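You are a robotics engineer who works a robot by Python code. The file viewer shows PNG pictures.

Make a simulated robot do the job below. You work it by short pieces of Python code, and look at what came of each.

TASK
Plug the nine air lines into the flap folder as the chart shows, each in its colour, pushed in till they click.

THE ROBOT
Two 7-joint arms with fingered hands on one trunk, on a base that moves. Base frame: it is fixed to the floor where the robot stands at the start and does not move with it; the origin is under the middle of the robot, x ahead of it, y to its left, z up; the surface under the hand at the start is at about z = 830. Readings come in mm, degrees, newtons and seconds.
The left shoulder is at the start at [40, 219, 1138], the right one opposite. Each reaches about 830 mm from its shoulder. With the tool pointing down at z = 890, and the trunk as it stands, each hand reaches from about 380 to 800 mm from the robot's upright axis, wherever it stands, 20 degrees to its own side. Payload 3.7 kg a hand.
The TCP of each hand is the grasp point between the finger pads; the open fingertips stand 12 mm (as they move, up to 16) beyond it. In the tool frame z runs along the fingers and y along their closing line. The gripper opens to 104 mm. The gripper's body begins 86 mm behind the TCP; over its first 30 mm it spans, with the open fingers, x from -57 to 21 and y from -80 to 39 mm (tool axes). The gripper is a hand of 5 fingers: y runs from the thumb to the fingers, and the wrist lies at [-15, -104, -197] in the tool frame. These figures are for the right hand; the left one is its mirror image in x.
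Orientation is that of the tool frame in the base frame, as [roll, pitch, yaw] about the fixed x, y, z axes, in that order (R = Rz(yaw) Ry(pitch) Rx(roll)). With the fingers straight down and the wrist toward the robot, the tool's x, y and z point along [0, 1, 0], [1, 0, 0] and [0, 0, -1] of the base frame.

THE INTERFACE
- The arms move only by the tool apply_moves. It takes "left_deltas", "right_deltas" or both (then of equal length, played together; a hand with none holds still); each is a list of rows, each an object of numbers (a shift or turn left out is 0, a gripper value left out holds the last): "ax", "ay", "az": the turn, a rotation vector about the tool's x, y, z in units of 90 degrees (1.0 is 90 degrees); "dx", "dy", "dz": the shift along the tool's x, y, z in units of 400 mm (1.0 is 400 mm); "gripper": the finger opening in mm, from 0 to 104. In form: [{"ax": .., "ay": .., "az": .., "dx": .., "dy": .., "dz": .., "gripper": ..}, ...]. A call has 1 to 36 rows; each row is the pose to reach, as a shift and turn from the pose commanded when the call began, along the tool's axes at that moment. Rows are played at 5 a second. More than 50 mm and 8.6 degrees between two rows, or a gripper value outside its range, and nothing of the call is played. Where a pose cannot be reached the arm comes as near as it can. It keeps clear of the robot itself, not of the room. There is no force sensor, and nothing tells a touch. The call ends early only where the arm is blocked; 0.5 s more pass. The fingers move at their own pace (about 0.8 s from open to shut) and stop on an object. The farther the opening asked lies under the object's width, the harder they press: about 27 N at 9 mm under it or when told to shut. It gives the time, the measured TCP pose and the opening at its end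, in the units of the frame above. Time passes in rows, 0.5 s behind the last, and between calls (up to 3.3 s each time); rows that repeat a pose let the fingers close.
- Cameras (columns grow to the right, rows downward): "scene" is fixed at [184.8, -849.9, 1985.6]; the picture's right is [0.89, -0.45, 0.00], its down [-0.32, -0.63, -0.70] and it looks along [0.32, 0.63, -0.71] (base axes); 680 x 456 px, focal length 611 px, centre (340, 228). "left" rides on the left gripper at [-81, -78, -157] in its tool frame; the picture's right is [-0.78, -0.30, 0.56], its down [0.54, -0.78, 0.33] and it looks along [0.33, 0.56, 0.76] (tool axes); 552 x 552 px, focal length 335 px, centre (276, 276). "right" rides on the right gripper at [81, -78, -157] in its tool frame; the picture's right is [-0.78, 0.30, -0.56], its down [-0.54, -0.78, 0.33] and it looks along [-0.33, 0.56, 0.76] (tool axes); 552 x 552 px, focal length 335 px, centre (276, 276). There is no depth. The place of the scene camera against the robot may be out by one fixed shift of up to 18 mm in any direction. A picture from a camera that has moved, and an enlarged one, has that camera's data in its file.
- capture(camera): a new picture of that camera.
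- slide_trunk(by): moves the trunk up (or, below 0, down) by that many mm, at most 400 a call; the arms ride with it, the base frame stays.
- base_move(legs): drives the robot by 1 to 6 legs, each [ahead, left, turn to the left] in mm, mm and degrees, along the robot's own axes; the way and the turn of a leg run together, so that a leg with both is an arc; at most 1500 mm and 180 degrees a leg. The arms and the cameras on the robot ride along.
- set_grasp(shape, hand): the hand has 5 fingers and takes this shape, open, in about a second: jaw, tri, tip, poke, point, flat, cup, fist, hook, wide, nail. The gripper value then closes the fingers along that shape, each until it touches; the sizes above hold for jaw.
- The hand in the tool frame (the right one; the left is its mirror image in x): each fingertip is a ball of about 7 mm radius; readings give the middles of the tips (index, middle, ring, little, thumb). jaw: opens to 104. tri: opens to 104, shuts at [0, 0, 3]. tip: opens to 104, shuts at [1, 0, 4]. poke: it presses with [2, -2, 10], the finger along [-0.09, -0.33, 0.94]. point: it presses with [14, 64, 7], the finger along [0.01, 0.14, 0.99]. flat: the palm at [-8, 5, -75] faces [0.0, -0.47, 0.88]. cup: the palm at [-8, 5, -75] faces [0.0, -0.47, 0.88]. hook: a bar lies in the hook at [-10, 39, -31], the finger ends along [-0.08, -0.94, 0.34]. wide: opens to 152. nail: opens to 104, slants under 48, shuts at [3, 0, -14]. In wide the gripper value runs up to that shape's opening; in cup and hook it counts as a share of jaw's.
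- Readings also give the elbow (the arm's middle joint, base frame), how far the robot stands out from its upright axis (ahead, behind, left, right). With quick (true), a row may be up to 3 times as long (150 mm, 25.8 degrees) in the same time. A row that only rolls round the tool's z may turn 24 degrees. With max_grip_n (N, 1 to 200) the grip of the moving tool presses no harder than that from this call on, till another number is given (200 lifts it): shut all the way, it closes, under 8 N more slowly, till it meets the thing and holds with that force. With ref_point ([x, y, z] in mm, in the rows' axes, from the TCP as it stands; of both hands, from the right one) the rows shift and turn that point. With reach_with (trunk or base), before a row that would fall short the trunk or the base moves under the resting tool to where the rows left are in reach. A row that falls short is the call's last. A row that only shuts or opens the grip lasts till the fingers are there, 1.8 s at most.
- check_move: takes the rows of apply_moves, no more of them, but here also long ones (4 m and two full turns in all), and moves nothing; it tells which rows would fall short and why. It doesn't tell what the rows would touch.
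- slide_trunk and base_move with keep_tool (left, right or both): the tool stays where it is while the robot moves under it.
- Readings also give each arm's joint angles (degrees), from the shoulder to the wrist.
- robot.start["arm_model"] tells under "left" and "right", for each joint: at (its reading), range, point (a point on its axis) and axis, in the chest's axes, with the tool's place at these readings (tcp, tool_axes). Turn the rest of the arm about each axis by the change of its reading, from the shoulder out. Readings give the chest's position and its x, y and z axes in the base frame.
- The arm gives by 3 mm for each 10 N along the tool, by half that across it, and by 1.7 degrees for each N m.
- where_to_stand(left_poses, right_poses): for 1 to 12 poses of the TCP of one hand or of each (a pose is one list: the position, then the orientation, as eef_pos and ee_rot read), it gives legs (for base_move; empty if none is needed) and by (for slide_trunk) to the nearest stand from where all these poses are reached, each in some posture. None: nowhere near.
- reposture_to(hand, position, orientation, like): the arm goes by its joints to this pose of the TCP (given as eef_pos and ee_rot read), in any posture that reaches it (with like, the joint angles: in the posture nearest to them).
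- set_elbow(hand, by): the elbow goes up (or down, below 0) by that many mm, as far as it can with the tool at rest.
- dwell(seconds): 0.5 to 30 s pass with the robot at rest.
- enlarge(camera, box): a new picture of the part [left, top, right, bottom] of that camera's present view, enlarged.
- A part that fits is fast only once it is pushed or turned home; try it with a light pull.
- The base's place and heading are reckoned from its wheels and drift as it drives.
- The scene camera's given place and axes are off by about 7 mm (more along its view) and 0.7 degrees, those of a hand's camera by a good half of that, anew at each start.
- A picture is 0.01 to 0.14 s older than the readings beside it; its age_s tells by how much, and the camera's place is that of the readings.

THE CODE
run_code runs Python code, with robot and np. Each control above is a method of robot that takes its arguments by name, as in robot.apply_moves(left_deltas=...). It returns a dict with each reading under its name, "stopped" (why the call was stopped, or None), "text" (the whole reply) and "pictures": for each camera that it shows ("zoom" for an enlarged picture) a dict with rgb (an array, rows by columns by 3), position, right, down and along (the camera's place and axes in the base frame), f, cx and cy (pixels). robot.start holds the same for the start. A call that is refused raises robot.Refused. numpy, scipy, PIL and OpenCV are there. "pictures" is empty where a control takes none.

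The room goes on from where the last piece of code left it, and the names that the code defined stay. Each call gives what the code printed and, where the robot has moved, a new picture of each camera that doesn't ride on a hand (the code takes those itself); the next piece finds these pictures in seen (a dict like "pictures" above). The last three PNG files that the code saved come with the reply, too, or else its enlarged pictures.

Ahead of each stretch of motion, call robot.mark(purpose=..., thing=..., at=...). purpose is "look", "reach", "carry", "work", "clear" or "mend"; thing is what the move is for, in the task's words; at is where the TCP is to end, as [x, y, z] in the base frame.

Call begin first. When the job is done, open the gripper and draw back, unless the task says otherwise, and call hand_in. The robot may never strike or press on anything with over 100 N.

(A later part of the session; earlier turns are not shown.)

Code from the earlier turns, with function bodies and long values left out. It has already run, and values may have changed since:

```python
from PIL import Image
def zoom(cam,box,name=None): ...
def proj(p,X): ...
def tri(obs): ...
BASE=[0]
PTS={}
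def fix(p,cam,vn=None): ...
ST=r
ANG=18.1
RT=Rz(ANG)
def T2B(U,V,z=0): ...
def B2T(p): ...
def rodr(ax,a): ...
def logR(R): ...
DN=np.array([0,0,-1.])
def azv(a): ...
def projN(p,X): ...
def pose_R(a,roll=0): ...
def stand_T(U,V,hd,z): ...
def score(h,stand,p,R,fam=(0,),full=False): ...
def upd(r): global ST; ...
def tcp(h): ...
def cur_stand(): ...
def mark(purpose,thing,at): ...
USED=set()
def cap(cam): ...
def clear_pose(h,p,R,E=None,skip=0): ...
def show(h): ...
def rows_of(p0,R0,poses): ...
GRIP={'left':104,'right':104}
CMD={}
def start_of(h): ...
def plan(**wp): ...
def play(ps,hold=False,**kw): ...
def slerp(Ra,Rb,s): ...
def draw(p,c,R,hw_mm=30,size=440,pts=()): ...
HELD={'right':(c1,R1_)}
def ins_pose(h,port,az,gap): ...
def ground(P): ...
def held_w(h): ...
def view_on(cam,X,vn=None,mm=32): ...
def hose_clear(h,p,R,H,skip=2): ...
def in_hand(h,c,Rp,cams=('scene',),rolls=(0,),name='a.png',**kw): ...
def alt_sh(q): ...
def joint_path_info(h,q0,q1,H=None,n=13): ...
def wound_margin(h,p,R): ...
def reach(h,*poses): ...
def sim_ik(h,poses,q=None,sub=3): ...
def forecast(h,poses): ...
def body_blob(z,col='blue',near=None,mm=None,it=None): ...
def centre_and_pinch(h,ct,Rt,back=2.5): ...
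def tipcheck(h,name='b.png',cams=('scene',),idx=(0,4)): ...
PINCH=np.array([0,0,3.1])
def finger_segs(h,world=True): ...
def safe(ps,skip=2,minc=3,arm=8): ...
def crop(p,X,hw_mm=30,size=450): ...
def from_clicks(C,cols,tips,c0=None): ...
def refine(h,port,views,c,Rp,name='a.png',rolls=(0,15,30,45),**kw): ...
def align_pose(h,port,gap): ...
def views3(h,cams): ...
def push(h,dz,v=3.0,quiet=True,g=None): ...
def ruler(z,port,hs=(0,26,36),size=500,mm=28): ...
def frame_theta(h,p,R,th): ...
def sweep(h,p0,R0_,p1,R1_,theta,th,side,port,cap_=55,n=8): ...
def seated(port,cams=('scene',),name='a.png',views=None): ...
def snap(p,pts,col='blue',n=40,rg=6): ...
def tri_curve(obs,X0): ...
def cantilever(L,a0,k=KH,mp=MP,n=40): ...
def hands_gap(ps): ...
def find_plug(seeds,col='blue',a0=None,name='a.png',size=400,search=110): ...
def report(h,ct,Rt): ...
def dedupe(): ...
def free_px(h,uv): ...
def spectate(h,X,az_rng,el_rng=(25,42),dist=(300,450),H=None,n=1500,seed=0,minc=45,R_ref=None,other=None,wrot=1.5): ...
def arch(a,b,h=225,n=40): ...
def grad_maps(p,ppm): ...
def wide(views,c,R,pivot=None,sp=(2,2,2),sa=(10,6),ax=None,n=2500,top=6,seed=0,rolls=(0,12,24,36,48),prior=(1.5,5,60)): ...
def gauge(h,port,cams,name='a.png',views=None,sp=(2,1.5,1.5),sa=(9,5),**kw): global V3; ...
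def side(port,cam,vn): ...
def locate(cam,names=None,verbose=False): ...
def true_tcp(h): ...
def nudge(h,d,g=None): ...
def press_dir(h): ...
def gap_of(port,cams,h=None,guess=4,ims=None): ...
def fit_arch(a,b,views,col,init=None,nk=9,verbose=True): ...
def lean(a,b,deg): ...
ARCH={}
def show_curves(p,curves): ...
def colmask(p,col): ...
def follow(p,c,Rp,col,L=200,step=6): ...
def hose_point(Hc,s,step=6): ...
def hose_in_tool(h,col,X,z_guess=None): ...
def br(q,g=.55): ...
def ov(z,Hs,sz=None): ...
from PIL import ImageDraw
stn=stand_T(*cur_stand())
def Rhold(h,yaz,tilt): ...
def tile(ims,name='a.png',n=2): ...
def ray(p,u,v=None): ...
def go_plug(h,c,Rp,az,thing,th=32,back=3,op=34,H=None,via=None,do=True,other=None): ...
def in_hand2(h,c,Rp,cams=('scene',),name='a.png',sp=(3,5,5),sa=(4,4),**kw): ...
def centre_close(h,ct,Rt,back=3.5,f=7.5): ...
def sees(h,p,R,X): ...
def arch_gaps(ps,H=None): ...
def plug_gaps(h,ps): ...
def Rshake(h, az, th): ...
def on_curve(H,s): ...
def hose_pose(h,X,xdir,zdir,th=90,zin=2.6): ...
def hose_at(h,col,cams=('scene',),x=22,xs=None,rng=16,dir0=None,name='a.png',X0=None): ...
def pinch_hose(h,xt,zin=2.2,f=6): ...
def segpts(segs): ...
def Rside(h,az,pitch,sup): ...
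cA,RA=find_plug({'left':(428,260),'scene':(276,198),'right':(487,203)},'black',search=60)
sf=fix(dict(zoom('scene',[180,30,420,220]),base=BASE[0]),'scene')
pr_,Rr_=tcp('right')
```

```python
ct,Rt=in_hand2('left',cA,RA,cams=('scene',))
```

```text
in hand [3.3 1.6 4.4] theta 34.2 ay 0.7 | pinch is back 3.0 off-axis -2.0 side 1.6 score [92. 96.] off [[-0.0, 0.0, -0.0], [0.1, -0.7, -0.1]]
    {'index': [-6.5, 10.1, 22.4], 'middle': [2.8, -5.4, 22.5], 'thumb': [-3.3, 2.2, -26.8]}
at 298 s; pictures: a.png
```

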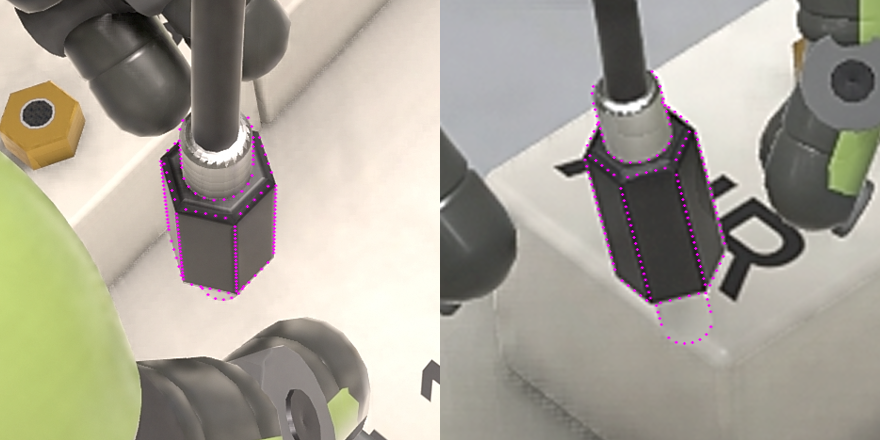

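```python
c,Rp=centre_close('left',ct,Rt,back=4)
ct,Rt=in_hand2('left',c,Rp,sp=(2,2,2),sa=(8,5),ax=np.array([0,1.,0]),rolls=(0,-15,15,30));HELD['left']=(ct,Rt)
cw,Rw=held_w('left');pr_,Rr_=tcp('right');print('rel',B2T(pr_-cw))
for az in (-105,-120,-135):
  pI,RI=ins_pose('left','K2',az,10)
  for P in ((470,70,1200),(490,50,1195),(500,30,1185)):
    q=T2B(*P);Rq=Rside('right',120,0,50)
    print(az,P,'score',int(score('left',stn,pI,RI)),int(score('right',stn,q,Rq)),'gap',hands_gap({'left':[(pI,RI)],'right':[(q,Rq)]}),'dist',round(np.linalg.norm(q-PTS['K2']-[0,0,13])),sees('right',q,Rq,PTS['K2']+[0,0,15]))
```

```text
left t 300.0 tcp [ 534.1   -6.9 1025.1] gap 10.2 q [ 71.  68. -59. 108. 116. -62.   3.] elbow [ 228.6  270.1 1106.6] chest z 1137.6
[-9.3, 6.2, 4.8] [8.4, 8.8, 3.2] [-1.7, -14.1, 1.6]
in hand [ 2.1 -2.   6.3] theta 28.4 ay -3.4 | pinch is back 3.9 off-axis -0.3 side -2.0 score [48. 51.] off [[0.0, -0.0, 0.0], [0.1, 0.6, -0.1]]
    {'index': [-7.1, 9.3, 8.2], 'middle': [-0.3, -7.0, 10.8], 'thumb': [-5.2, 1.1, -12.1]}
rel [ -2.8  12.3 312. ]
-105 (470, 70, 1200) score 28 16 gap 134 dist 309 (array([437., 271.]), 464, np.False_)
-105 (490, 50, 1195) score 28 26 gap 157 dist 310 (array([418., 285.]), 473, np.False_)
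-105 (500, 30, 1185) score 28 34 gap 171 dist 307 (array([400., 291.]), 476, np.False_)
-120 (470, 70, 1200) score 36 16 gap 134 dist 309 (array([437., 271.]), 464, np.False_)
-120 (490, 50, 1195) score 36 26 gap 157 dist 310 (array([418., 285.]), 473, np.False_)
-120 (500, 30, 1185) score 36 34 gap 169 dist 307 (array([400., 291.]), 476, np.False_)
-135 (470, 70, 1200) score 33 16 gap 132 dist 309 (array([437., 271.]), 464, np.False_)
-135 (490, 50, 1195) score 33 26 gap 155 dist 310 (array([418., 285.]), 473, np.False_)
-135 (500, 30, 1185) score 33 34 gap 164 dist 307 (array([400., 291.]), 476, np.False_)
at 300 s; pictures: scene, a.png
```

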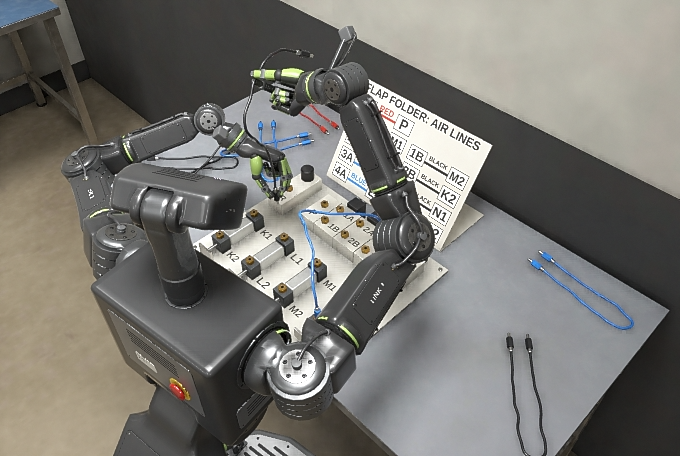

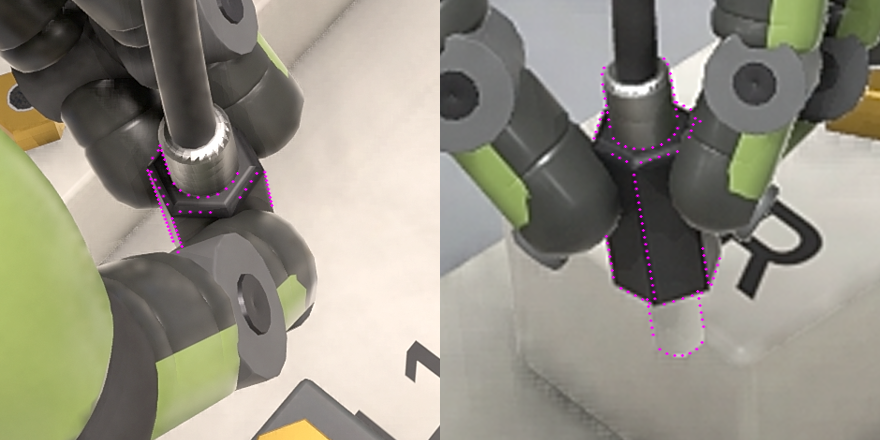

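```python
pI,RI=ins_pose('left','K2',-133,10);g=np.random.default_rng(1);out=[]
for i in range(1500):
    q=T2B(*(np.array([500,30,1180])+g.normal(size=3)*[35,35,25]));az,pt,su=g.uniform(95,135),g.uniform(-15,25),g.uniform(25,75);Rq=Rside('right',az,pt,su);d=np.linalg.norm(q-PTS['K2']-[0,0,13])
    if not 270<d<308: continue
    s=[sees('right',q,Rq,PTS['K2']+o) for o in ([0,0,15],[0,0,-5],T2B(-20,0,15),T2B(20,0,15))]
    if not all(a[2] for a in s): continue
    out.append((int(score('right',stn,q,Rq)),B2T(q).round(),np.round([az,pt,su]),s[0],q,Rq))
out.sort(key=lambda a:-a[0])
for o in out[:8]: print(o[:4])
```

```text
(33, array([ 485.,   38., 1173.]), array([117., -15.,  73.]), (array([413., 179.]), 428, np.True_))
(30, array([ 415.,   40., 1177.]), array([129., -13.,  56.]), (array([448., 170.]), 414, np.True_))
(28, array([ 442.,   29., 1172.]), array([117.,  -2.,  74.]), (array([350., 172.]), 433, np.True_))
(26, array([ 456.,   39., 1186.]), array([121.,  -5.,  72.]), (array([378., 176.]), 443, np.True_))
(25, array([ 398.,   29., 1163.]), array([106., -10.,  70.]), (array([375., 145.]), 411, np.True_))
(21, array([ 430.,   34., 1167.]), array([131.,  -8.,  75.]), (array([366., 130.]), 407, np.True_))
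(19, array([ 414.,   20., 1160.]), array([118.,  -4.,  65.]), (array([364., 176.]), 424, np.True_))
(10, array([ 437.,   87., 1184.]), array([116., -14.,  72.]), (array([459., 131.]), 399, np.True_))
at 300 s; pictures: none, as the robot has not moved
```

```python
q=T2B(478,38,1180);Rq=Rside('right',118,-12,72);pl,Rl=tcp('left')
ps=plan(left=[(pI+T2B(12,-12,0)+[0,0,55],slerp(Rl,RI,.85),0,24),(pI,RI,0,14)],right=[(q+T2B(6,-4,0)+[0,0,62],slerp(Rr_,Rq,.7),0,22),(q,Rq,0,15)])
ok=safe(ps);ds=[round(float(np.linalg.norm(a[0]-b[0]))) for a,b in zip(ps['left'],ps['right'])];print(hands_gap(ps),arch_gaps(ps),plug_gaps('left',ps),ds)
if ok and max(ds)<318: mark('carry','lower plug of the black line to port K2',pI);play(ps);print(ST['left_fingertips'],ST['right_fingertips'])
```

```text
left 13 rows {'table': 109, 'board': 56, 'chart': 302, 'wall': 478, 'plugs': 245} arm 212 q [ 56.  84. -62. 101. 133. -72. -42.] elbow [ 146.  284. 1117.] margin 30 max j2 84
right 13 rows {'table': 297, 'board': 243, 'chart': 358, 'wall': 419, 'plugs': 274} arm 153 q [ 73.  -0. -51.  91.  90. -63. 143.] elbow [ 504. -407. 1059.] margin 21 max j2 0
115 {} {'3A': 89} [303, 295, 284, 276, 270, 266, 263, 260, 260, 261, 264, 266, 266]
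left t 303.1 tcp [431.2 105.1 926. ] gap 7.5 q [ 54.  83. -60. 101. 132. -73. -41.] elbow [ 147.   282.2 1116.1] chest z 1135.5
   err [ 1.1  1.2 -0.3] [ 0.1  0.3 -0.3]
right t 303.1 tcp [ 477.6   39.3 1180.3] gap 0.0 q [ 74.   0. -51.  92.  91. -63. 144.] elbow [ 501.8 -409.5 1060.4] chest z 1135.5
   err [-0.4  1.3  0.3] [ 0.  -0.   0.2]
[[-9.3, 6.2, 4.8], [8.8, 10.0, 4.5], [24.6, -4.4, -65.2], [37.4, -5.6, -70.5], [-1.0, -13.7, 3.0]] [[10.1, 1.8, 5.1], [-8.5, 3.6, 4.9], [-26.2, -4.3, -64.8], [-36.4, -6.5, -70.7], [-0.1, -13.6, 3.3]]
at 303 s; pictures: scene
```

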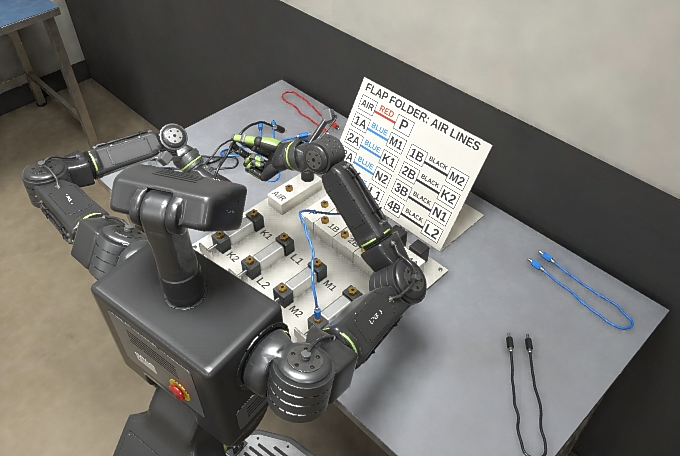

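```python
tip,Rp=gauge('left','K2',['left','scene','right'])
```

```text
tip-port (U,V,z) [-0.07, -0.12, 9.52] tilt [-1.4 -0.8] score [51.  2. 11.] in hand [ 1.3 -1.6  6.9] theta 26.8 ay -3.4
   others [([0.2, -0.3, 9.6], 62), ([-0.1, -0.0, 9.3], 61), ([4.0, -3.0, 9.3], 40)]
at 303 s; pictures: a.png
```

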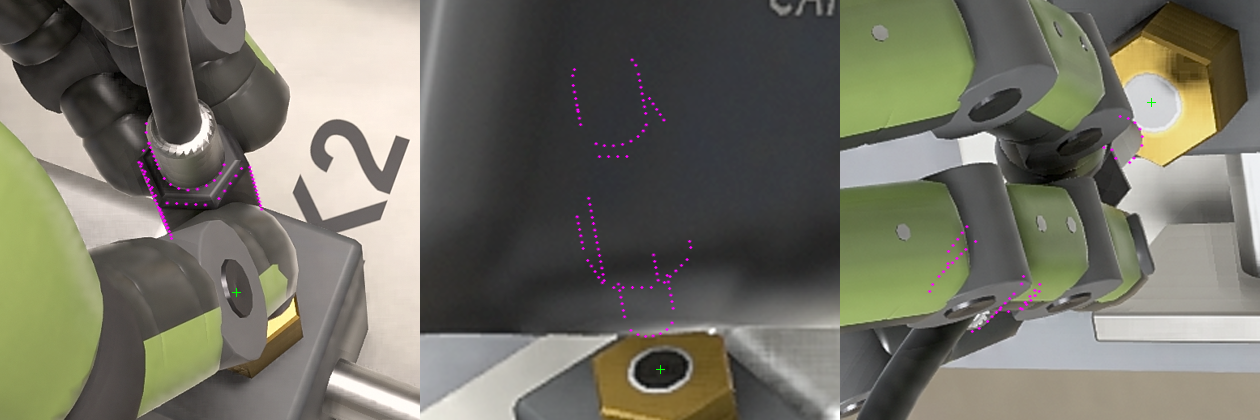

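```python
pa,Ra=align_pose('left','K2',3);mark('work','lower plug of the black line into port K2',pa-[0,0,17])
play({'left':[((pa+tcp('left')[0])/2,Ra,0),(pa,Ra,0)]},hold=True)
tip,Rp=gauge('left','K2',['left','scene','right'],sp=(1,.7,.7),sa=(3,2))
```

```text
left t 304.2 tcp [430.7 104.2 919.4] gap 7.8 q [ 53.  84. -60. 102. 132. -71. -42.] elbow [ 142.2  281.4 1113. ] chest z 1135.5
   err [ 0.3 -0.5 -0.2] [-0.2 -0.   0.2]
tip-port (U,V,z) [-0.17, -0.25, 2.13] tilt [ 0.3 -0.5] score [48. 12.  9.] in hand [ 1.6 -2.4  7.5] theta 26.9 ay -2.9
   others [([-0.2, -0.2, 2.4], 68), ([-0.9, -1.6, 1.3], 55), ([-0.3, -0.1, -1.1], 54)]
at 304 s; pictures: scene, a.png
```

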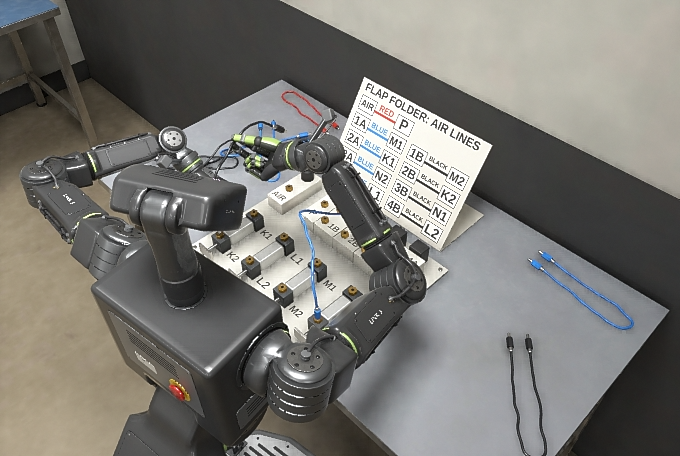

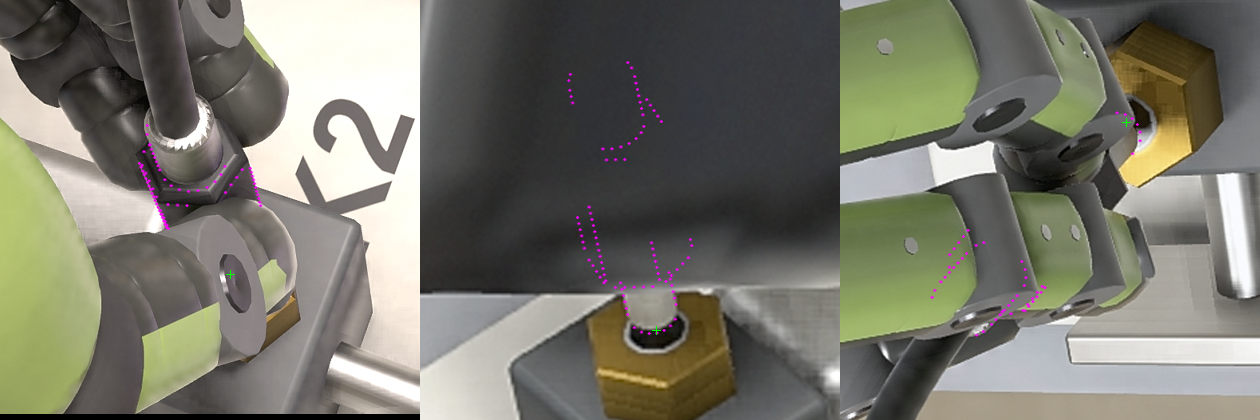

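```python
def feed(h,d,v=3.0,g=None,**kw):
    p,R=start_of(h);n=max(1,int(np.ceil(np.linalg.norm(d)/v)));poses=[(p+d*(i+1)/n,R,g) for i in range(n)]
    upd(robot.apply_moves(**{h+'_deltas':rows_of(p,R,poses)},**kw));CMD[h]=poses[-1][:2];a,b=tcp(h);T=ST[h+'_fingertips']
    print('tcp',B2T(a),'lag',B2T(a-CMD[h][0]),'rot',np.degrees(B2T(logR(b@R.T))),'tips',T[0],T[1],T[4])
feed('left',T2B(.15,.2,0)+[0,0,-16.3])
tip,Rp=gauge('left','K2',['left','scene','right'],sp=(3,.7,.7),sa=(3,2))
```

```text
tcp [430.2 104.4 907.1] lag [-0.4 -0.6  3.8] rot [-0.2 -0.1  0.1] tips [-7.7, 7.0, 4.3] [8.8, 10.0, 4.5] [-0.7, -13.0, 1.4]
tip-port (U,V,z) [-0.45, -0.06, -8.91] tilt [-1.4  0.2] score [49. 12.  7.] in hand [ 1.5 -1.5  6.2] theta 25.9 ay -4.6
   others [([-0.5, -0.0, -8.8], 67), ([-0.2, -0.5, -9.2], 65), ([-0.3, -0.4, -8.9], 62)]
at 306 s; pictures: scene, a.png
```

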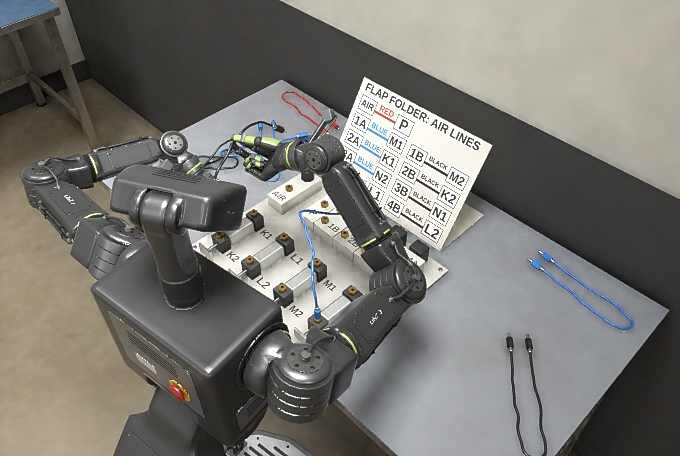

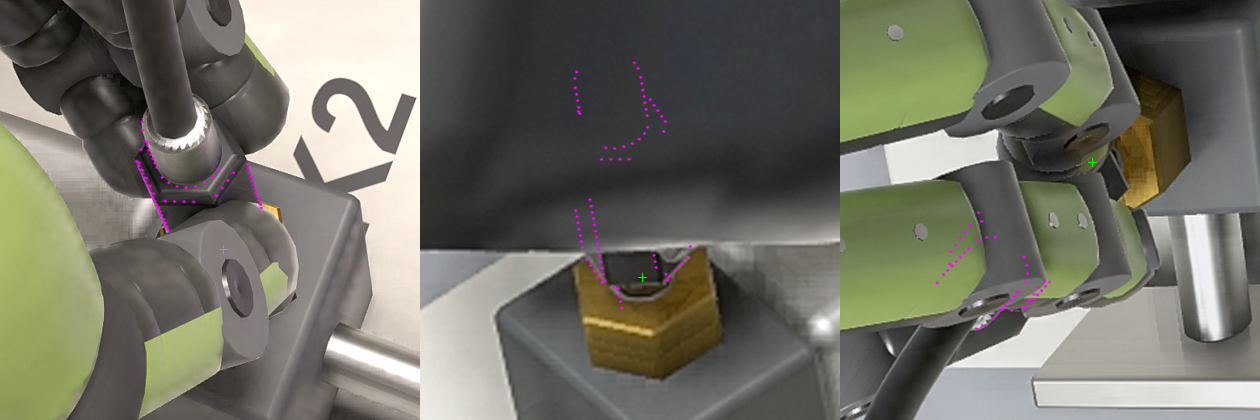

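```python
d,k=press_dir('left');print(B2T(d),k)
feed('left',np.array([0,0,-8.])+(d-DN)*3,v=2.7)
tip,Rp=gauge('left','K2',['left','scene','right'],sp=(3,.7,.7),sa=(3,2))
```

```text
[-0.2 -0.2 -1. ] 0.26892490238014105
tcp [431.7 104.  901.2] lag [ 1.6 -0.4  5.9] rot [-0.4 -0.1  0. ] tips [-7.7, 7.0, 4.3] [8.7, 8.9, 3.4] [-0.7, -13.0, 1.4]
tip-port (U,V,z) [2.05, -2.74, -15.31] tilt [-0.9 -1.9] score [41. 15.  6.] in hand [ 1.6 -0.   6.9] theta 25.1 ay -2.9
   others [([2.3, -2.6, -12.9], 61), ([1.8, -2.5, -16.3], 58), ([-0.1, -0.7, -11.6], 52)]
at 307 s; pictures: scene, a.png
```

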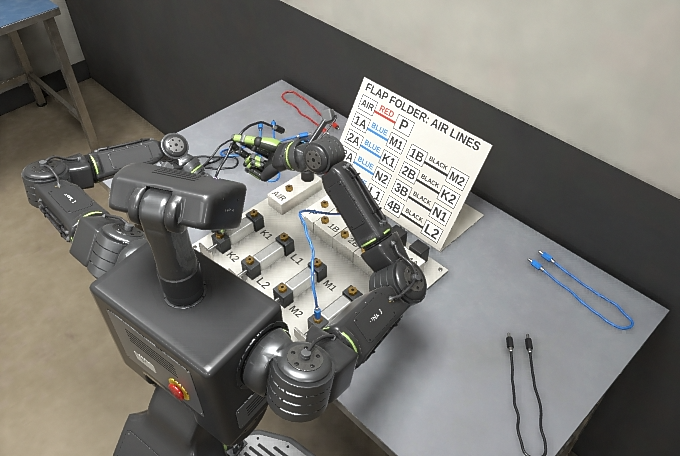

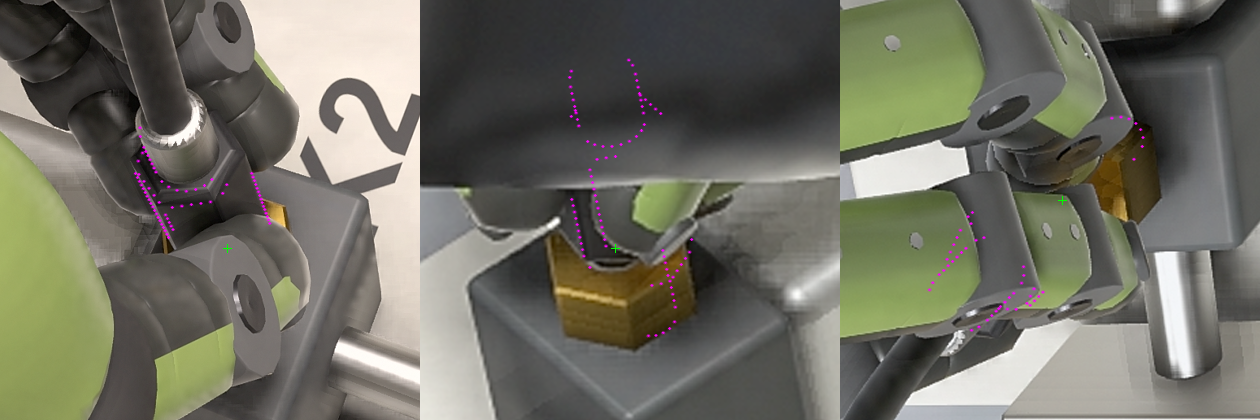

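```python
ims=[];g=gap_of('K2',['left'],'left',guess=4,ims=ims);g=gap_of('K2',['left','right'],'left',guess=4,ims=ims);tile(ims,'a.png',3)
```

```text
K2 gap 4.42 tilt [-2.2 -0.2] score [65.] [np.float64(6.0), np.float64(3.5)]
K2 gap 3.7 tilt [-2.3  0.1] score [63.  9.] [np.float64(10.5), np.float64(9.6)]
at 307 s; pictures: a.png
```

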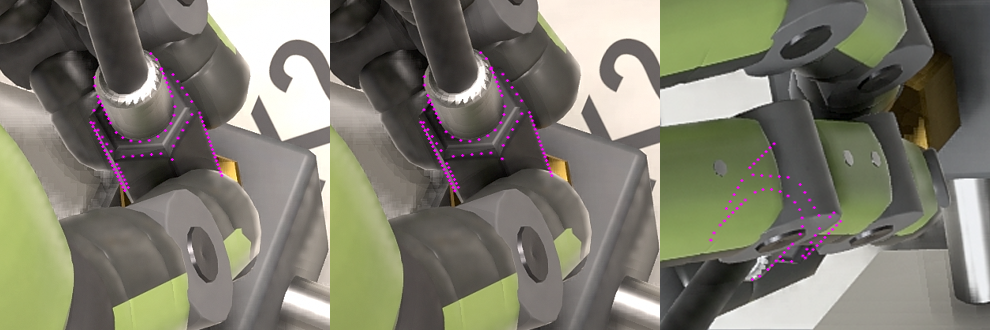

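```python
p,R=start_of('left');pn=pa+T2B(-.2,.2,0)+[0,0,-10.3];cur=tcp('left')[0];pu=np.r_[pn[:2],cur[2]+.5]
mark('work','lower plug of the black line into port K2',pn-[0,0,12])
upd(robot.apply_moves(left_deltas=rows_of(p,R,[(pu,R,0),(pu,R,20),(pn,R,20),(pn,R,20),(pn,R,0)]),max_grip_n=13));CMD['left']=(pn,R);GRIP['left']=0;show('left');print(B2T(tcp('left')[0]-pn),ST['left_fingertips'])
ims=[];g=gap_of('K2',['left'],'left',guess=4,ims=ims);tile(ims,'a.png',3)
```

```text
left t 309.3 tcp [431.2 105.3 909.5] gap 10.9 q [ 52.  84. -62. 102. 132. -70. -44.] elbow [ 143.8  284.1 1116.2] chest z 1140.8
[0.9 0.4 0.2] [[-8.3, 7.0, 3.4], [9.2, 10.6, 2.8], [25.3, -7.2, -55.6], [36.0, -7.4, -62.0], [0.1, -16.7, 2.7]]
K2 gap 5.63 tilt [ 0.5 -0.7] score [55.] [np.float64(4.5), np.float64(2.9)]
at 309 s; pictures: scene, a.png
```

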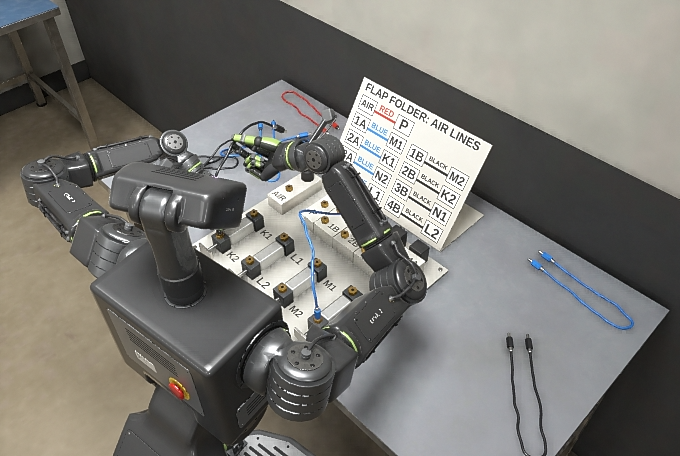

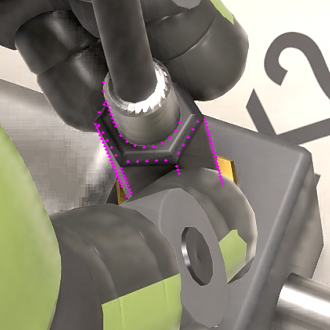

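```python
d,k=press_dir('left');rad=-azv(35+ANG)
feed('left',DN*12.5+(d-DN)*7+rad*.7,v=3.2)
ims=[];g=gap_of('K2',['left'],'left',guess=1,ims=ims);z1=view_on('scene',PTS['K2']);tile(ims+[br(z1,.7)],'a.png',3)
```

```text
tcp [429.2 104.4 902.7] lag [0.6 1.  5.9] rot [-0.3 -0.2  0.1] tips [-8.9, 6.6, 3.9] [9.3, 8.2, 3.4] [-2.0, -12.6, 2.0]
K2 gap 2.25 tilt [ 1.  -0.9] score [38.] [np.float64(3.0), np.float64(1.3)]
at 311 s; pictures: scene, a.png
```

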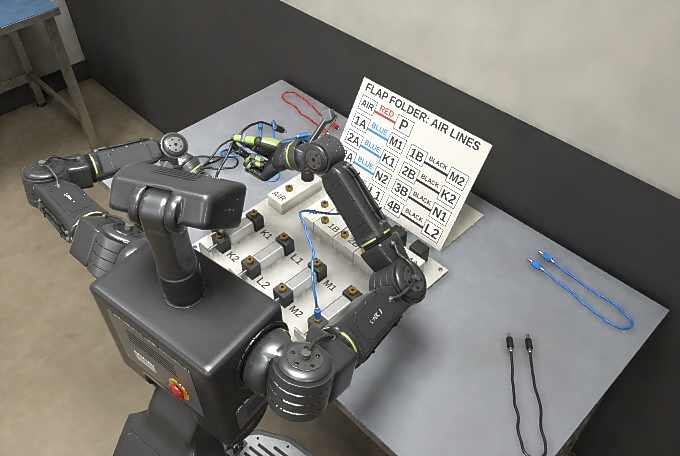

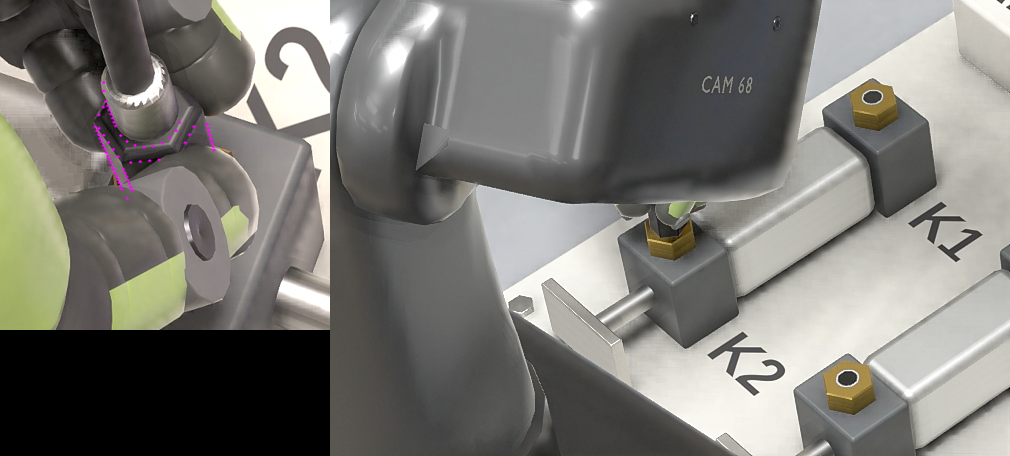

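```python
def crop_at(z,X,mm=22,size=600,gam=.6):
    u,v=proj(z,X);k=mm*z['f']/((X-z['position'])@z['along']);im=br(z,gam).transform((size,size),Image.EXTENT,(u-k,v-k,u+k,v+k),Image.BICUBIC);f=lambda P:(projN(z,np.atleast_2d(P))-[u-k,v-k])*size/(2*k);return im,f
def ring(im,f,C,r,col,n=40):
    d=ImageDraw.Draw(im);a=np.linspace(0,2*np.pi,n,endpoint=False)
    for u,v in f(C+np.c_[np.cos(a),np.sin(a),0*a]*r): d.ellipse([u-1,v-1,u+1,v+1],fill=col)
Xk=PTS['K2'];im,f=crop_at(z1,Xk,16);im0=im.copy();ring(im,f,Xk,7.2,'red');ring(im,f,Xk+[0,0,2],7.2,'cyan')
zl=view_on('left',Xk+[0,0,25],locate('left',verbose=True));im2,f2=crop_at(zl,Xk+[0,0,26],20)
for gq,c_ in ((0,'red'),(2,'cyan')): ring(im2,f2,Xk+[0,0,26+gq],7.2,c_);ring(im2,f2,Xk+[0,0,36+gq],4.6,c_)
tile([im0,im,im2],'a.png',3)
```

```text
left sees ['1A', '2A', '4A', '1B', '2B', '3B', '4B', 'P', 'L1', 'L2', 'M1', 'M2', 'N1', 'AIR'] corr [0.42, -0.24, 0.47, -0.07, 0.04, 0.03] maxres px 0.05
at 311 s; pictures: a.png
```

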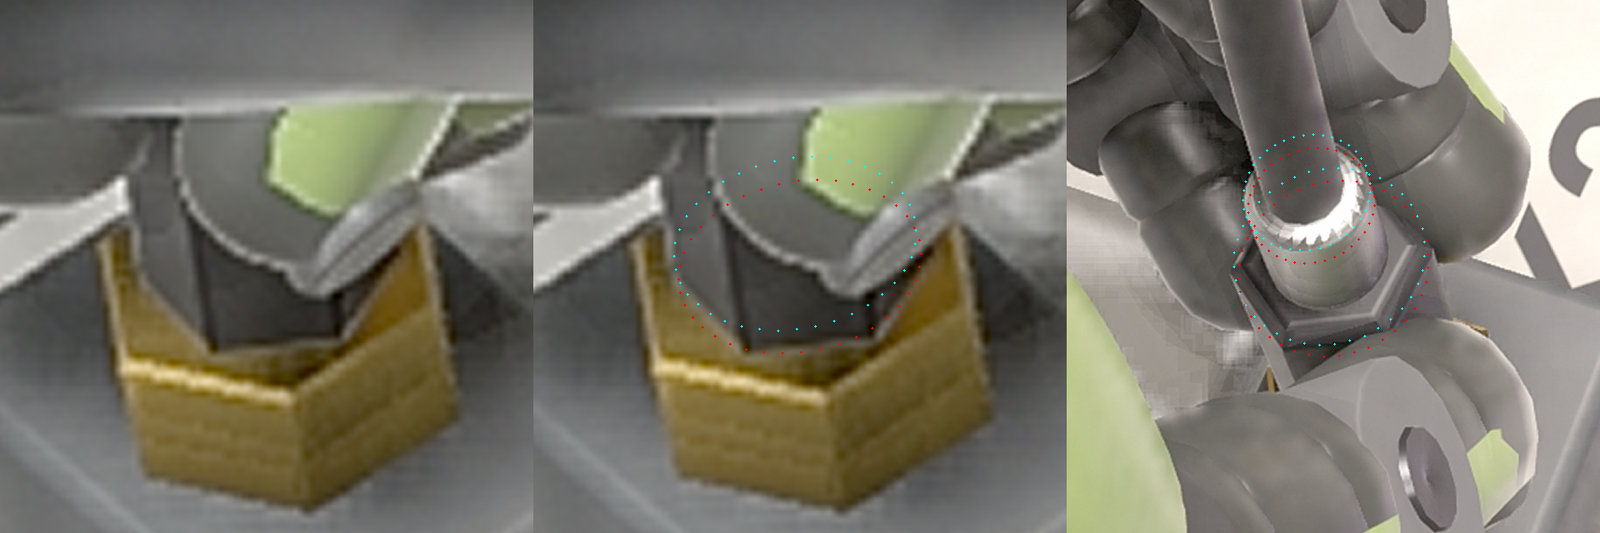

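```python
feed('left',d*2.5+rad*.3,v=3.2)
z1b=view_on('scene',PTS['K2']);imb,f=crop_at(z1b,Xk,16);ring(imb,f,Xk,7.2,'red');ring(imb,f,Xk+[0,0,2],7.2,'cyan')
zl=view_on('left',Xk+[0,0,25],locate('left'));im3,f2=crop_at(zl,Xk+[0,0,26],20)
for gq,c_ in ((0,'red'),(2,'cyan')): ring(im3,f2,Xk+[0,0,26+gq],7.2,c_);ring(im3,f2,Xk+[0,0,36+gq],4.6,c_)
tile([im,imb,im3],'a.png',3)
```

```text
tcp [429.9 103.7 901.7] lag [2.  1.  7.4] rot [-0.2 -0.3  0.1] tips [-8.5, 4.3, 4.2] [9.3, 8.2, 3.4] [-2.0, -12.6, 2.0]
at 311 s; pictures: scene, a.png
```

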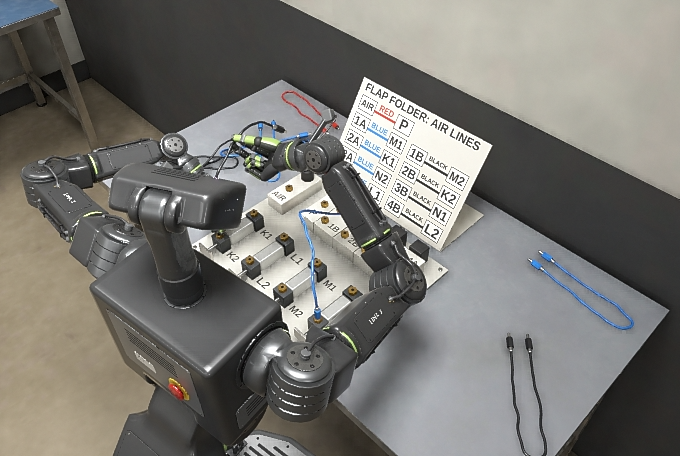

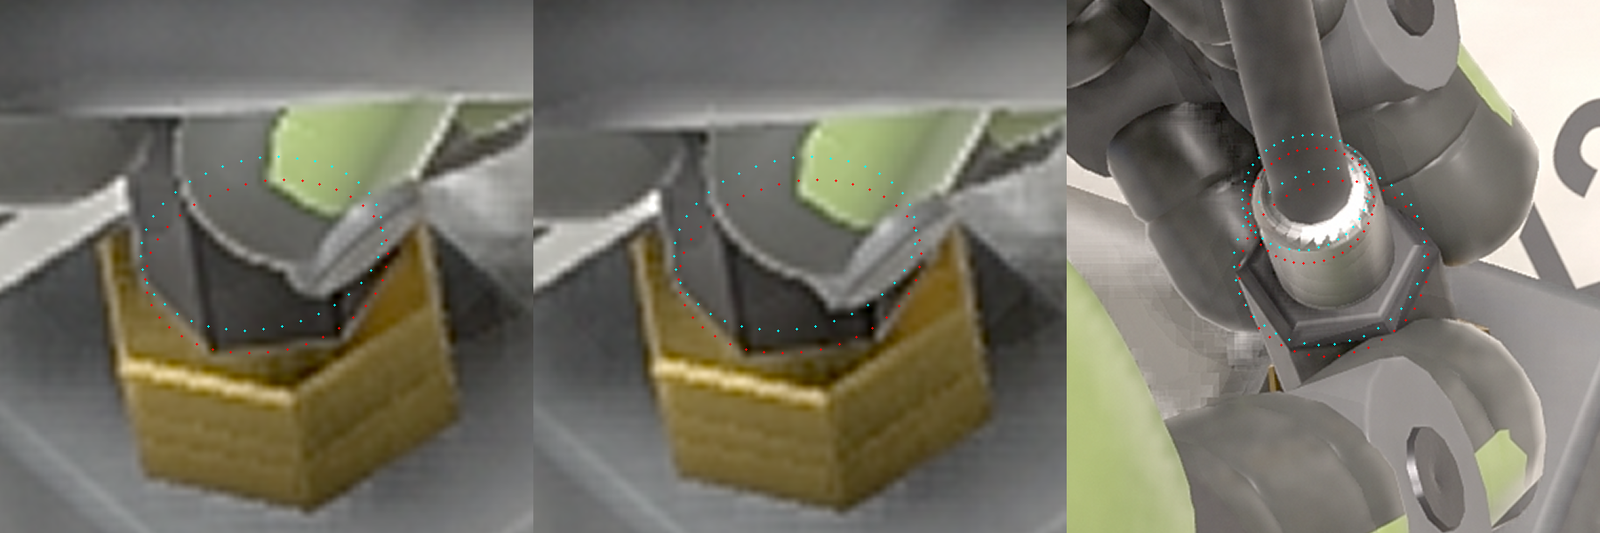

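```python
def ease_pull_open(h,pull=2.5,op=34):
    p,R=start_of(h);c=tcp(h)[0];q=c+[0,0,.6];upd(robot.apply_moves(**{h+'_deltas':rows_of(p,R,[((p+q)/2,R,0),(q,R,0),(q+[0,0,pull],R,0),(q+[0,0,pull],R,0),(q+[0,0,pull],R,op),(q+[0,0,pull],R,op)])}));GRIP[h]=op;CMD.pop(h,None);show(h)
ease_pull_open('left')
ims=[];g=gap_of('K2',['left'],'left',guess=1,ims=ims);g=gap_of('K2',['left','right'],'left',guess=1,ims=ims)
z1b=view_on('scene',PTS['K2']);imb,f=crop_at(z1b,Xk,16,330);ring(imb,f,Xk,7.2,'red');ring(imb,f,Xk+[0,0,2],7.2,'cyan');tile(ims+[imb],'a.png',4)
```

```text
left t 313.7 tcp [430.8 101.7 904.5] gap 36.1 q [ 52.  84. -62. 102. 132. -69. -44.] elbow [ 144.1  284.3 1114.5] chest z 1139.7
K2 gap -0.76 tilt [-1.3  1. ] score [79.] [np.float64(1.1), np.float64(-1.7)]
K2 gap -0.1 tilt [-1.   0.5] score [81. 26.] [np.float64(-0.2), np.float64(-0.4)]
at 314 s; pictures: scene, a.png
```

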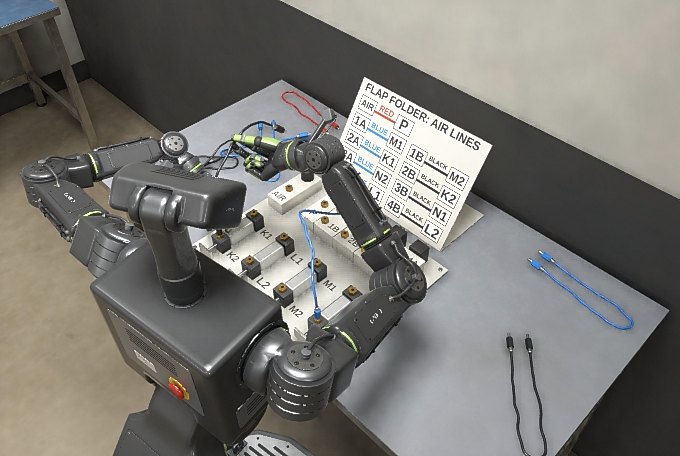

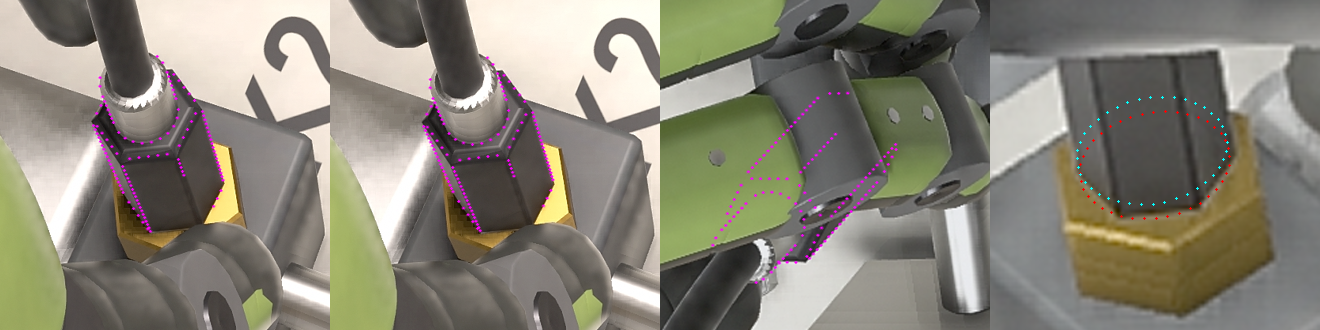

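```python
USED.add('K2');zs=zoom('scene',[200,90,350,190]);tile([br(cap('right'),.7),br(zs,.7)],'a.png',2)
```

```text
at 314 s; pictures: a.png
```

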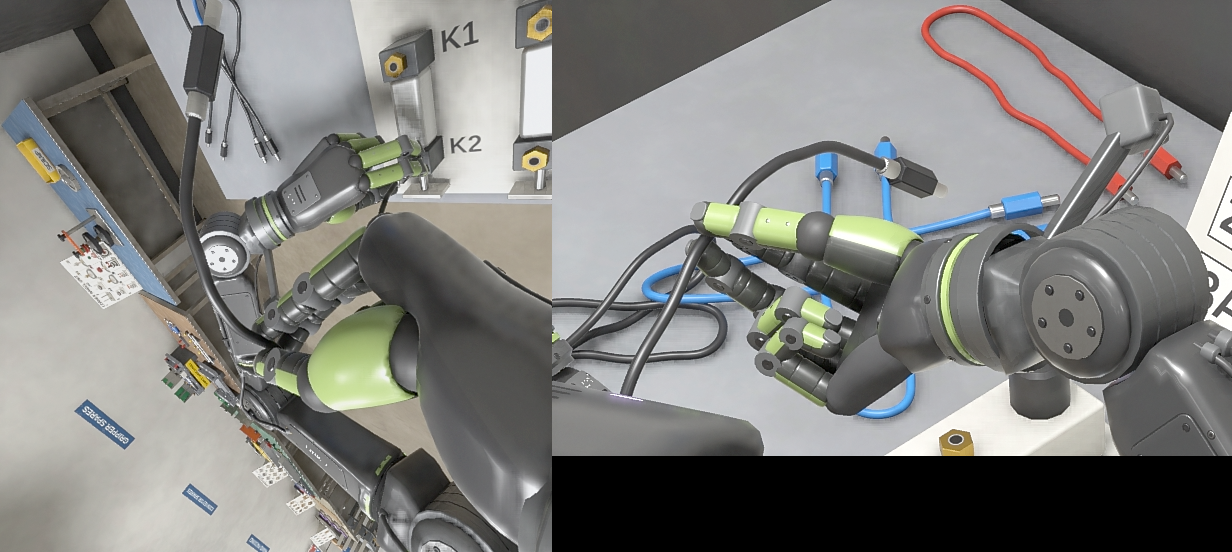

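```python
def plug_from(clicks,name='a.png',extra=(),size=400):
    """clicks: [(cam, picture, collar uv, body-centre uv)]"""
    vn={c:(locate(c) if c!='scene' else None) for c in [k[0] for k in clicks]+list(extra)};F=[fix(dict(z,base=BASE[0]),c,vn[c]) for c,z,_,_ in clicks]
    C,e1=tri([(f,*k[2]) for f,k in zip(F,clicks)]);Bc,e2=tri([(f,*k[3]) for f,k in zip(F,clicks)]);a=(Bc-C)/np.linalg.norm(Bc-C);print('clicks',e1,e2,'len',round(np.linalg.norm(Bc-C),1))
    vs=[view_on(c,Bc,vn[c]) for c in vn];fs=wide(vs,Bc,pose_R(a),sp=(2,2,2),sa=(7,7),n=2000,prior=(3,10,60));c,R,sc,off=fs[0]
    print('plug',B2T(c),'axis',B2T(R[:,0]).round(2).tolist(),'score',np.round(sc));tile([draw(z,c+o,R,size=size) for z,o in zip(vs,off)],name,len(vs));return c,R
cB,RB=plug_from([('right',cap('right'),(194,116),(205,60)),('scene',zs,(330,164),(360,178))])
pr_,Rr_=tcp('right'); print(Rr_.T@(cB-pr_),Rr_.T@RB[:,0])
```

```text
clicks [0.2, 0.2] [0.5, 0.5] len 24.9
plug [ 608.7   57.1 1136.2] axis [0.72, -0.08, -0.68] score [94. 92.]
[107.9  69.8 -52.8] [ 0.4  0.7 -0.5]
at 314 s; pictures: a.png
```

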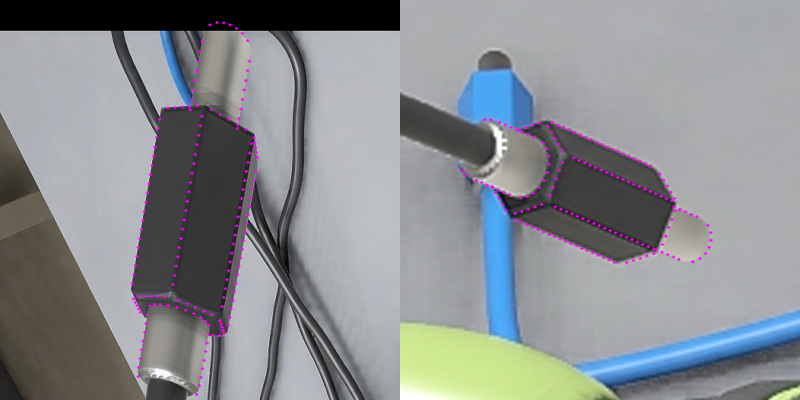

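```python
def herm(p0,t0,p1,t1,L,n=40):
    s=np.linspace(0,1,n)[:,None]
    def cv(m): return (2*s**3-3*s**2+1)*p0+(s**3-2*s**2+s)*t0*m+(-2*s**3+3*s**2)*p1+(s**3-s**2)*t1*m
    ms=np.linspace(30,1500,150);ls=[np.linalg.norm(np.diff(cv(m),axis=0),axis=1).sum() for m in ms];return cv(ms[np.argmin(np.abs(np.array(ls)-L))])
def grasp_at(h,c,a,y,th=32,back=4):
    t=np.cross(y,a) if h=='right' else np.cross(a,y);th=np.radians(th);z=a*np.cos(th)+t*np.sin(th);x=-a*np.sin(th)+t*np.cos(th)
    if h=='left': x=-x
    R=np.c_[x,np.cross(z,x),z];return c-a*back-R@PINCH,R,t
def upright_az(a,t):
    ax=np.cross(a,DN);n=np.linalg.norm(ax);t2=t if n<1e-6 else rodr(ax/n,np.arccos(np.clip(a@DN,-1,1)))@t;t2=B2T(t2*100);return round(np.degrees(np.arctan2(t2[1],t2[0])))
def grasps(h,c,Rp,H=None,th=32):
    stn=stand_T(*cur_stand());a=Rp[:,0];o={}
    for k in range(6):
        y=Rp@[0,np.cos(k*np.pi/3),np.sin(k*np.pi/3)];p,R,t=grasp_at(h,c,a,y,th);sc=int(score(h,stn,p,R))
        if sc>0: print(k,'az',upright_az(a,t),'reach',sc,'hands',hands_gap({h:[(p,R)]}),'hose',None if H is None else hose_clear(h,p,R,H,2),'room',min(clear_pose(h,p,R).values()),arch_gaps({h:[(p,R,0)]}))
        o[k]=y
    return o
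Hl=np.vstack([herm(PTS['K2']+[0,0,36],-DN,pr_,Rr_[:,0],345),herm(pr_,Rr_[:,0],cB-RB[:,0]*23,RB[:,0],135)[:-6]]);print((Hl[::8]@RT).round())
ys=grasps('left',cB,RB,Hl)
```

```text
[[ 428.  104.  919.]
 [ 417.   90. 1017.]
 [ 396.   58. 1080.]
 [ 388.   27. 1121.]
 [ 413.   16. 1151.]
 [ 478.   38. 1179.]
 [ 510.   52. 1190.]
 [ 531.   60. 1193.]
 [ 549.   62. 1189.]
 [ 568.   62. 1174.]]
0 az -22 reach 3 hands -19 hose (-50, 18) room 181 {}
1 az -82 reach 22 hands 37 hose (24, 4) room 177 {}
2 az -142 reach 39 hands 75 hose (25, 4) room 249 {}
3 az 158 reach 14 hands 31 hose (24, 4) room 253 {}
4 az 98 reach 2 hands 18 hose (21, 4) room 239 {}
5 az 38 reach 5 hands -46 hose (16, 15) room 214 {}
at 314 s; pictures: none, as the robot has not moved
```

```python
def away(h,d=48,up=22):
    p,R=tcp(h);c,Rp=HELD[h];a=R@Rp[:,0];t=R[:,2]-a*(a@R[:,2]);t/=np.linalg.norm(t);return p-t*d+[0,0,up],R
def go_plug2(h,c,a,y,thing,th=32,back=4,op=34,H=None,via=None,do=True,other=None,skipn=0):
    p,R,t=grasp_at(h,c,a,y,th,back);wps=(via or [])+[(p-t*45-a*6,R,op,32),(p,R,op,14)];ps=plan(**{h:wps,**(other or {})})
    keep=set(USED);[USED.discard(n) for n in keep if np.linalg.norm((PTS[n]-tcp(h)[0])[:2])<15];ok=safe(ps);USED.update(keep)
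    hg=hands_gap(ps);print('hands',hg,arch_gaps(ps),None if H is None else [hose_clear(h,q,r,H,2)[0] for q,r,_ in ps[h]])
    if ok and do and hg>15: mark('reach',thing,p);play(ps)
    return p,R,ps
q,R=away('left');p,Rg_,t=grasp_at('left',cB,RB[:,0],ys[2])
p,R,ps=go_plug2('left',cB,RB[:,0],ys[2],'free plug of the black line 2B-K2',H=Hl,via=[(q,R,34,20),(T2B(560,165,1060),slerp(R,Rg_,.55),34,34)])
```

```text
left 18 rows {'table': 88, 'board': 35, 'chart': 304, 'wall': 402, 'plugs': 317} arm 198 q [ 76.  62. -46.  87. 126. -68. -47.] elbow [ 261.  260. 1113.] margin 28 max j2 82
hands 75 {} [14, 23, 33, 49, 68, 92, 119, 101, 81, 58, 44, 48, 52, 49, 41, 33, 28, 25]
left t 317.6 tcp [ 602.9   60.5 1144.1] gap 36.1 q [ 76.  63. -46.  88. 126. -68. -46.] elbow [ 254.9  259.8 1114. ] chest z 1139.2
   err [-1.9  1.8  2.5] [ 0.3 -0.2  0.3]
at 318 s; pictures: scene
```

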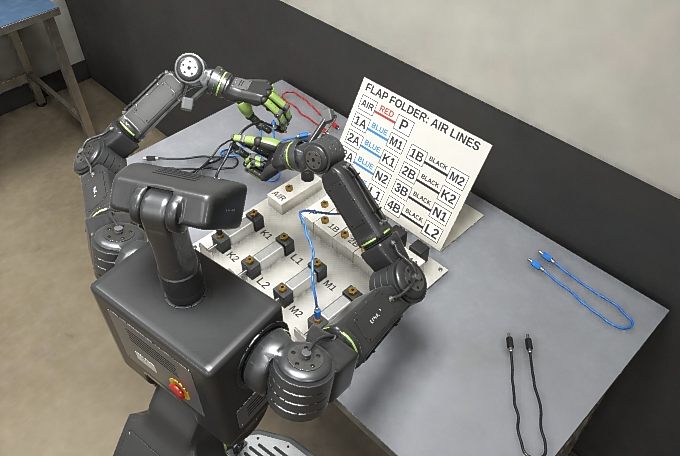

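```python
ct,Rt=in_hand2('left',cB,RB,cams=('scene','right'))
```

```text
in hand [ 2.7 -0.1 10.5] theta 31.8 ay 0.1 | pinch is back 7.7 off-axis 1.6 side -0.1 score [99. 77. 17.] off [[-0.0, 0.0, -0.0], [0.3, -0.1, -0.5], [0.0, 0.3, 0.6]]
    {'index': [-11.5, 6.1, 23.7], 'middle': [-2.9, -8.2, 23.6], 'thumb': [-7.9, -2.4, -24.5]}
at 318 s; pictures: a.png
```

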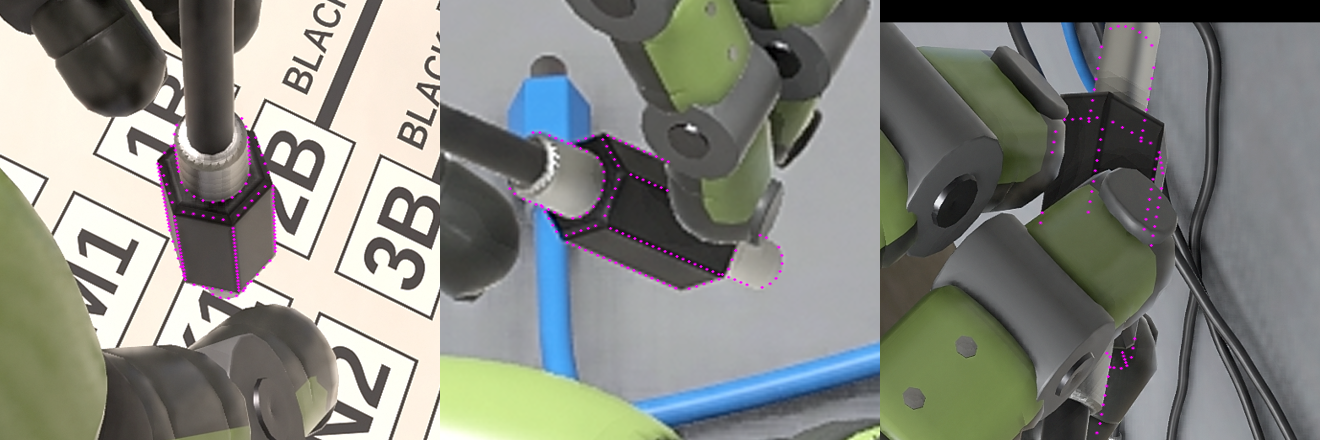

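```python
c,Rp=centre_close('left',ct,Rt,back=4.3)
ct,Rt=in_hand2('left',c,Rp,sp=(2,2,2),sa=(8,5),ax=np.array([0,1.,0]),rolls=(0,-15,15,30));HELD['left']=(ct,Rt)
pI,RI=ins_pose('left','2B',-128,10)
Hn=arch('K2','2B');sp_=spectate('right',PTS['2B']+[0,0,15],(-150,-60),H=np.vstack([Hn,ARCH['3A']]),other=(pI,RI),dist=(280,400),el_rng=(18,35))
```

```text
left t 320.1 tcp [ 604.9   58.5 1139.9] gap 9.6 q [ 76.  63. -46.  88. 126. -68. -46.] elbow [ 257.6  261.  1113. ] chest z 1139.2
[-8.4, 7.8, 4.0] [8.0, 9.2, 3.0] [-1.3, -13.9, 3.0]
in hand [ 1.5 -2.3  5.3] theta 30.0 ay -1.5 | pinch is back 2.8 off-axis -0.2 side -2.3 score [53. 46.] off [[-0.0, -0.0, 0.0], [0.7, 0.6, -0.2]]
    {'index': [-6.4, 7.9, 10.1], 'middle': [0.9, -6.8, 11.5], 'thumb': [-3.1, 1.3, -11.6]}
spectator [ 543. -176. 1063.] uv [370.  62.] az,el,dist (-103, 31, 294) turn 38 reach 22
at 320 s; pictures: scene, a.png
```

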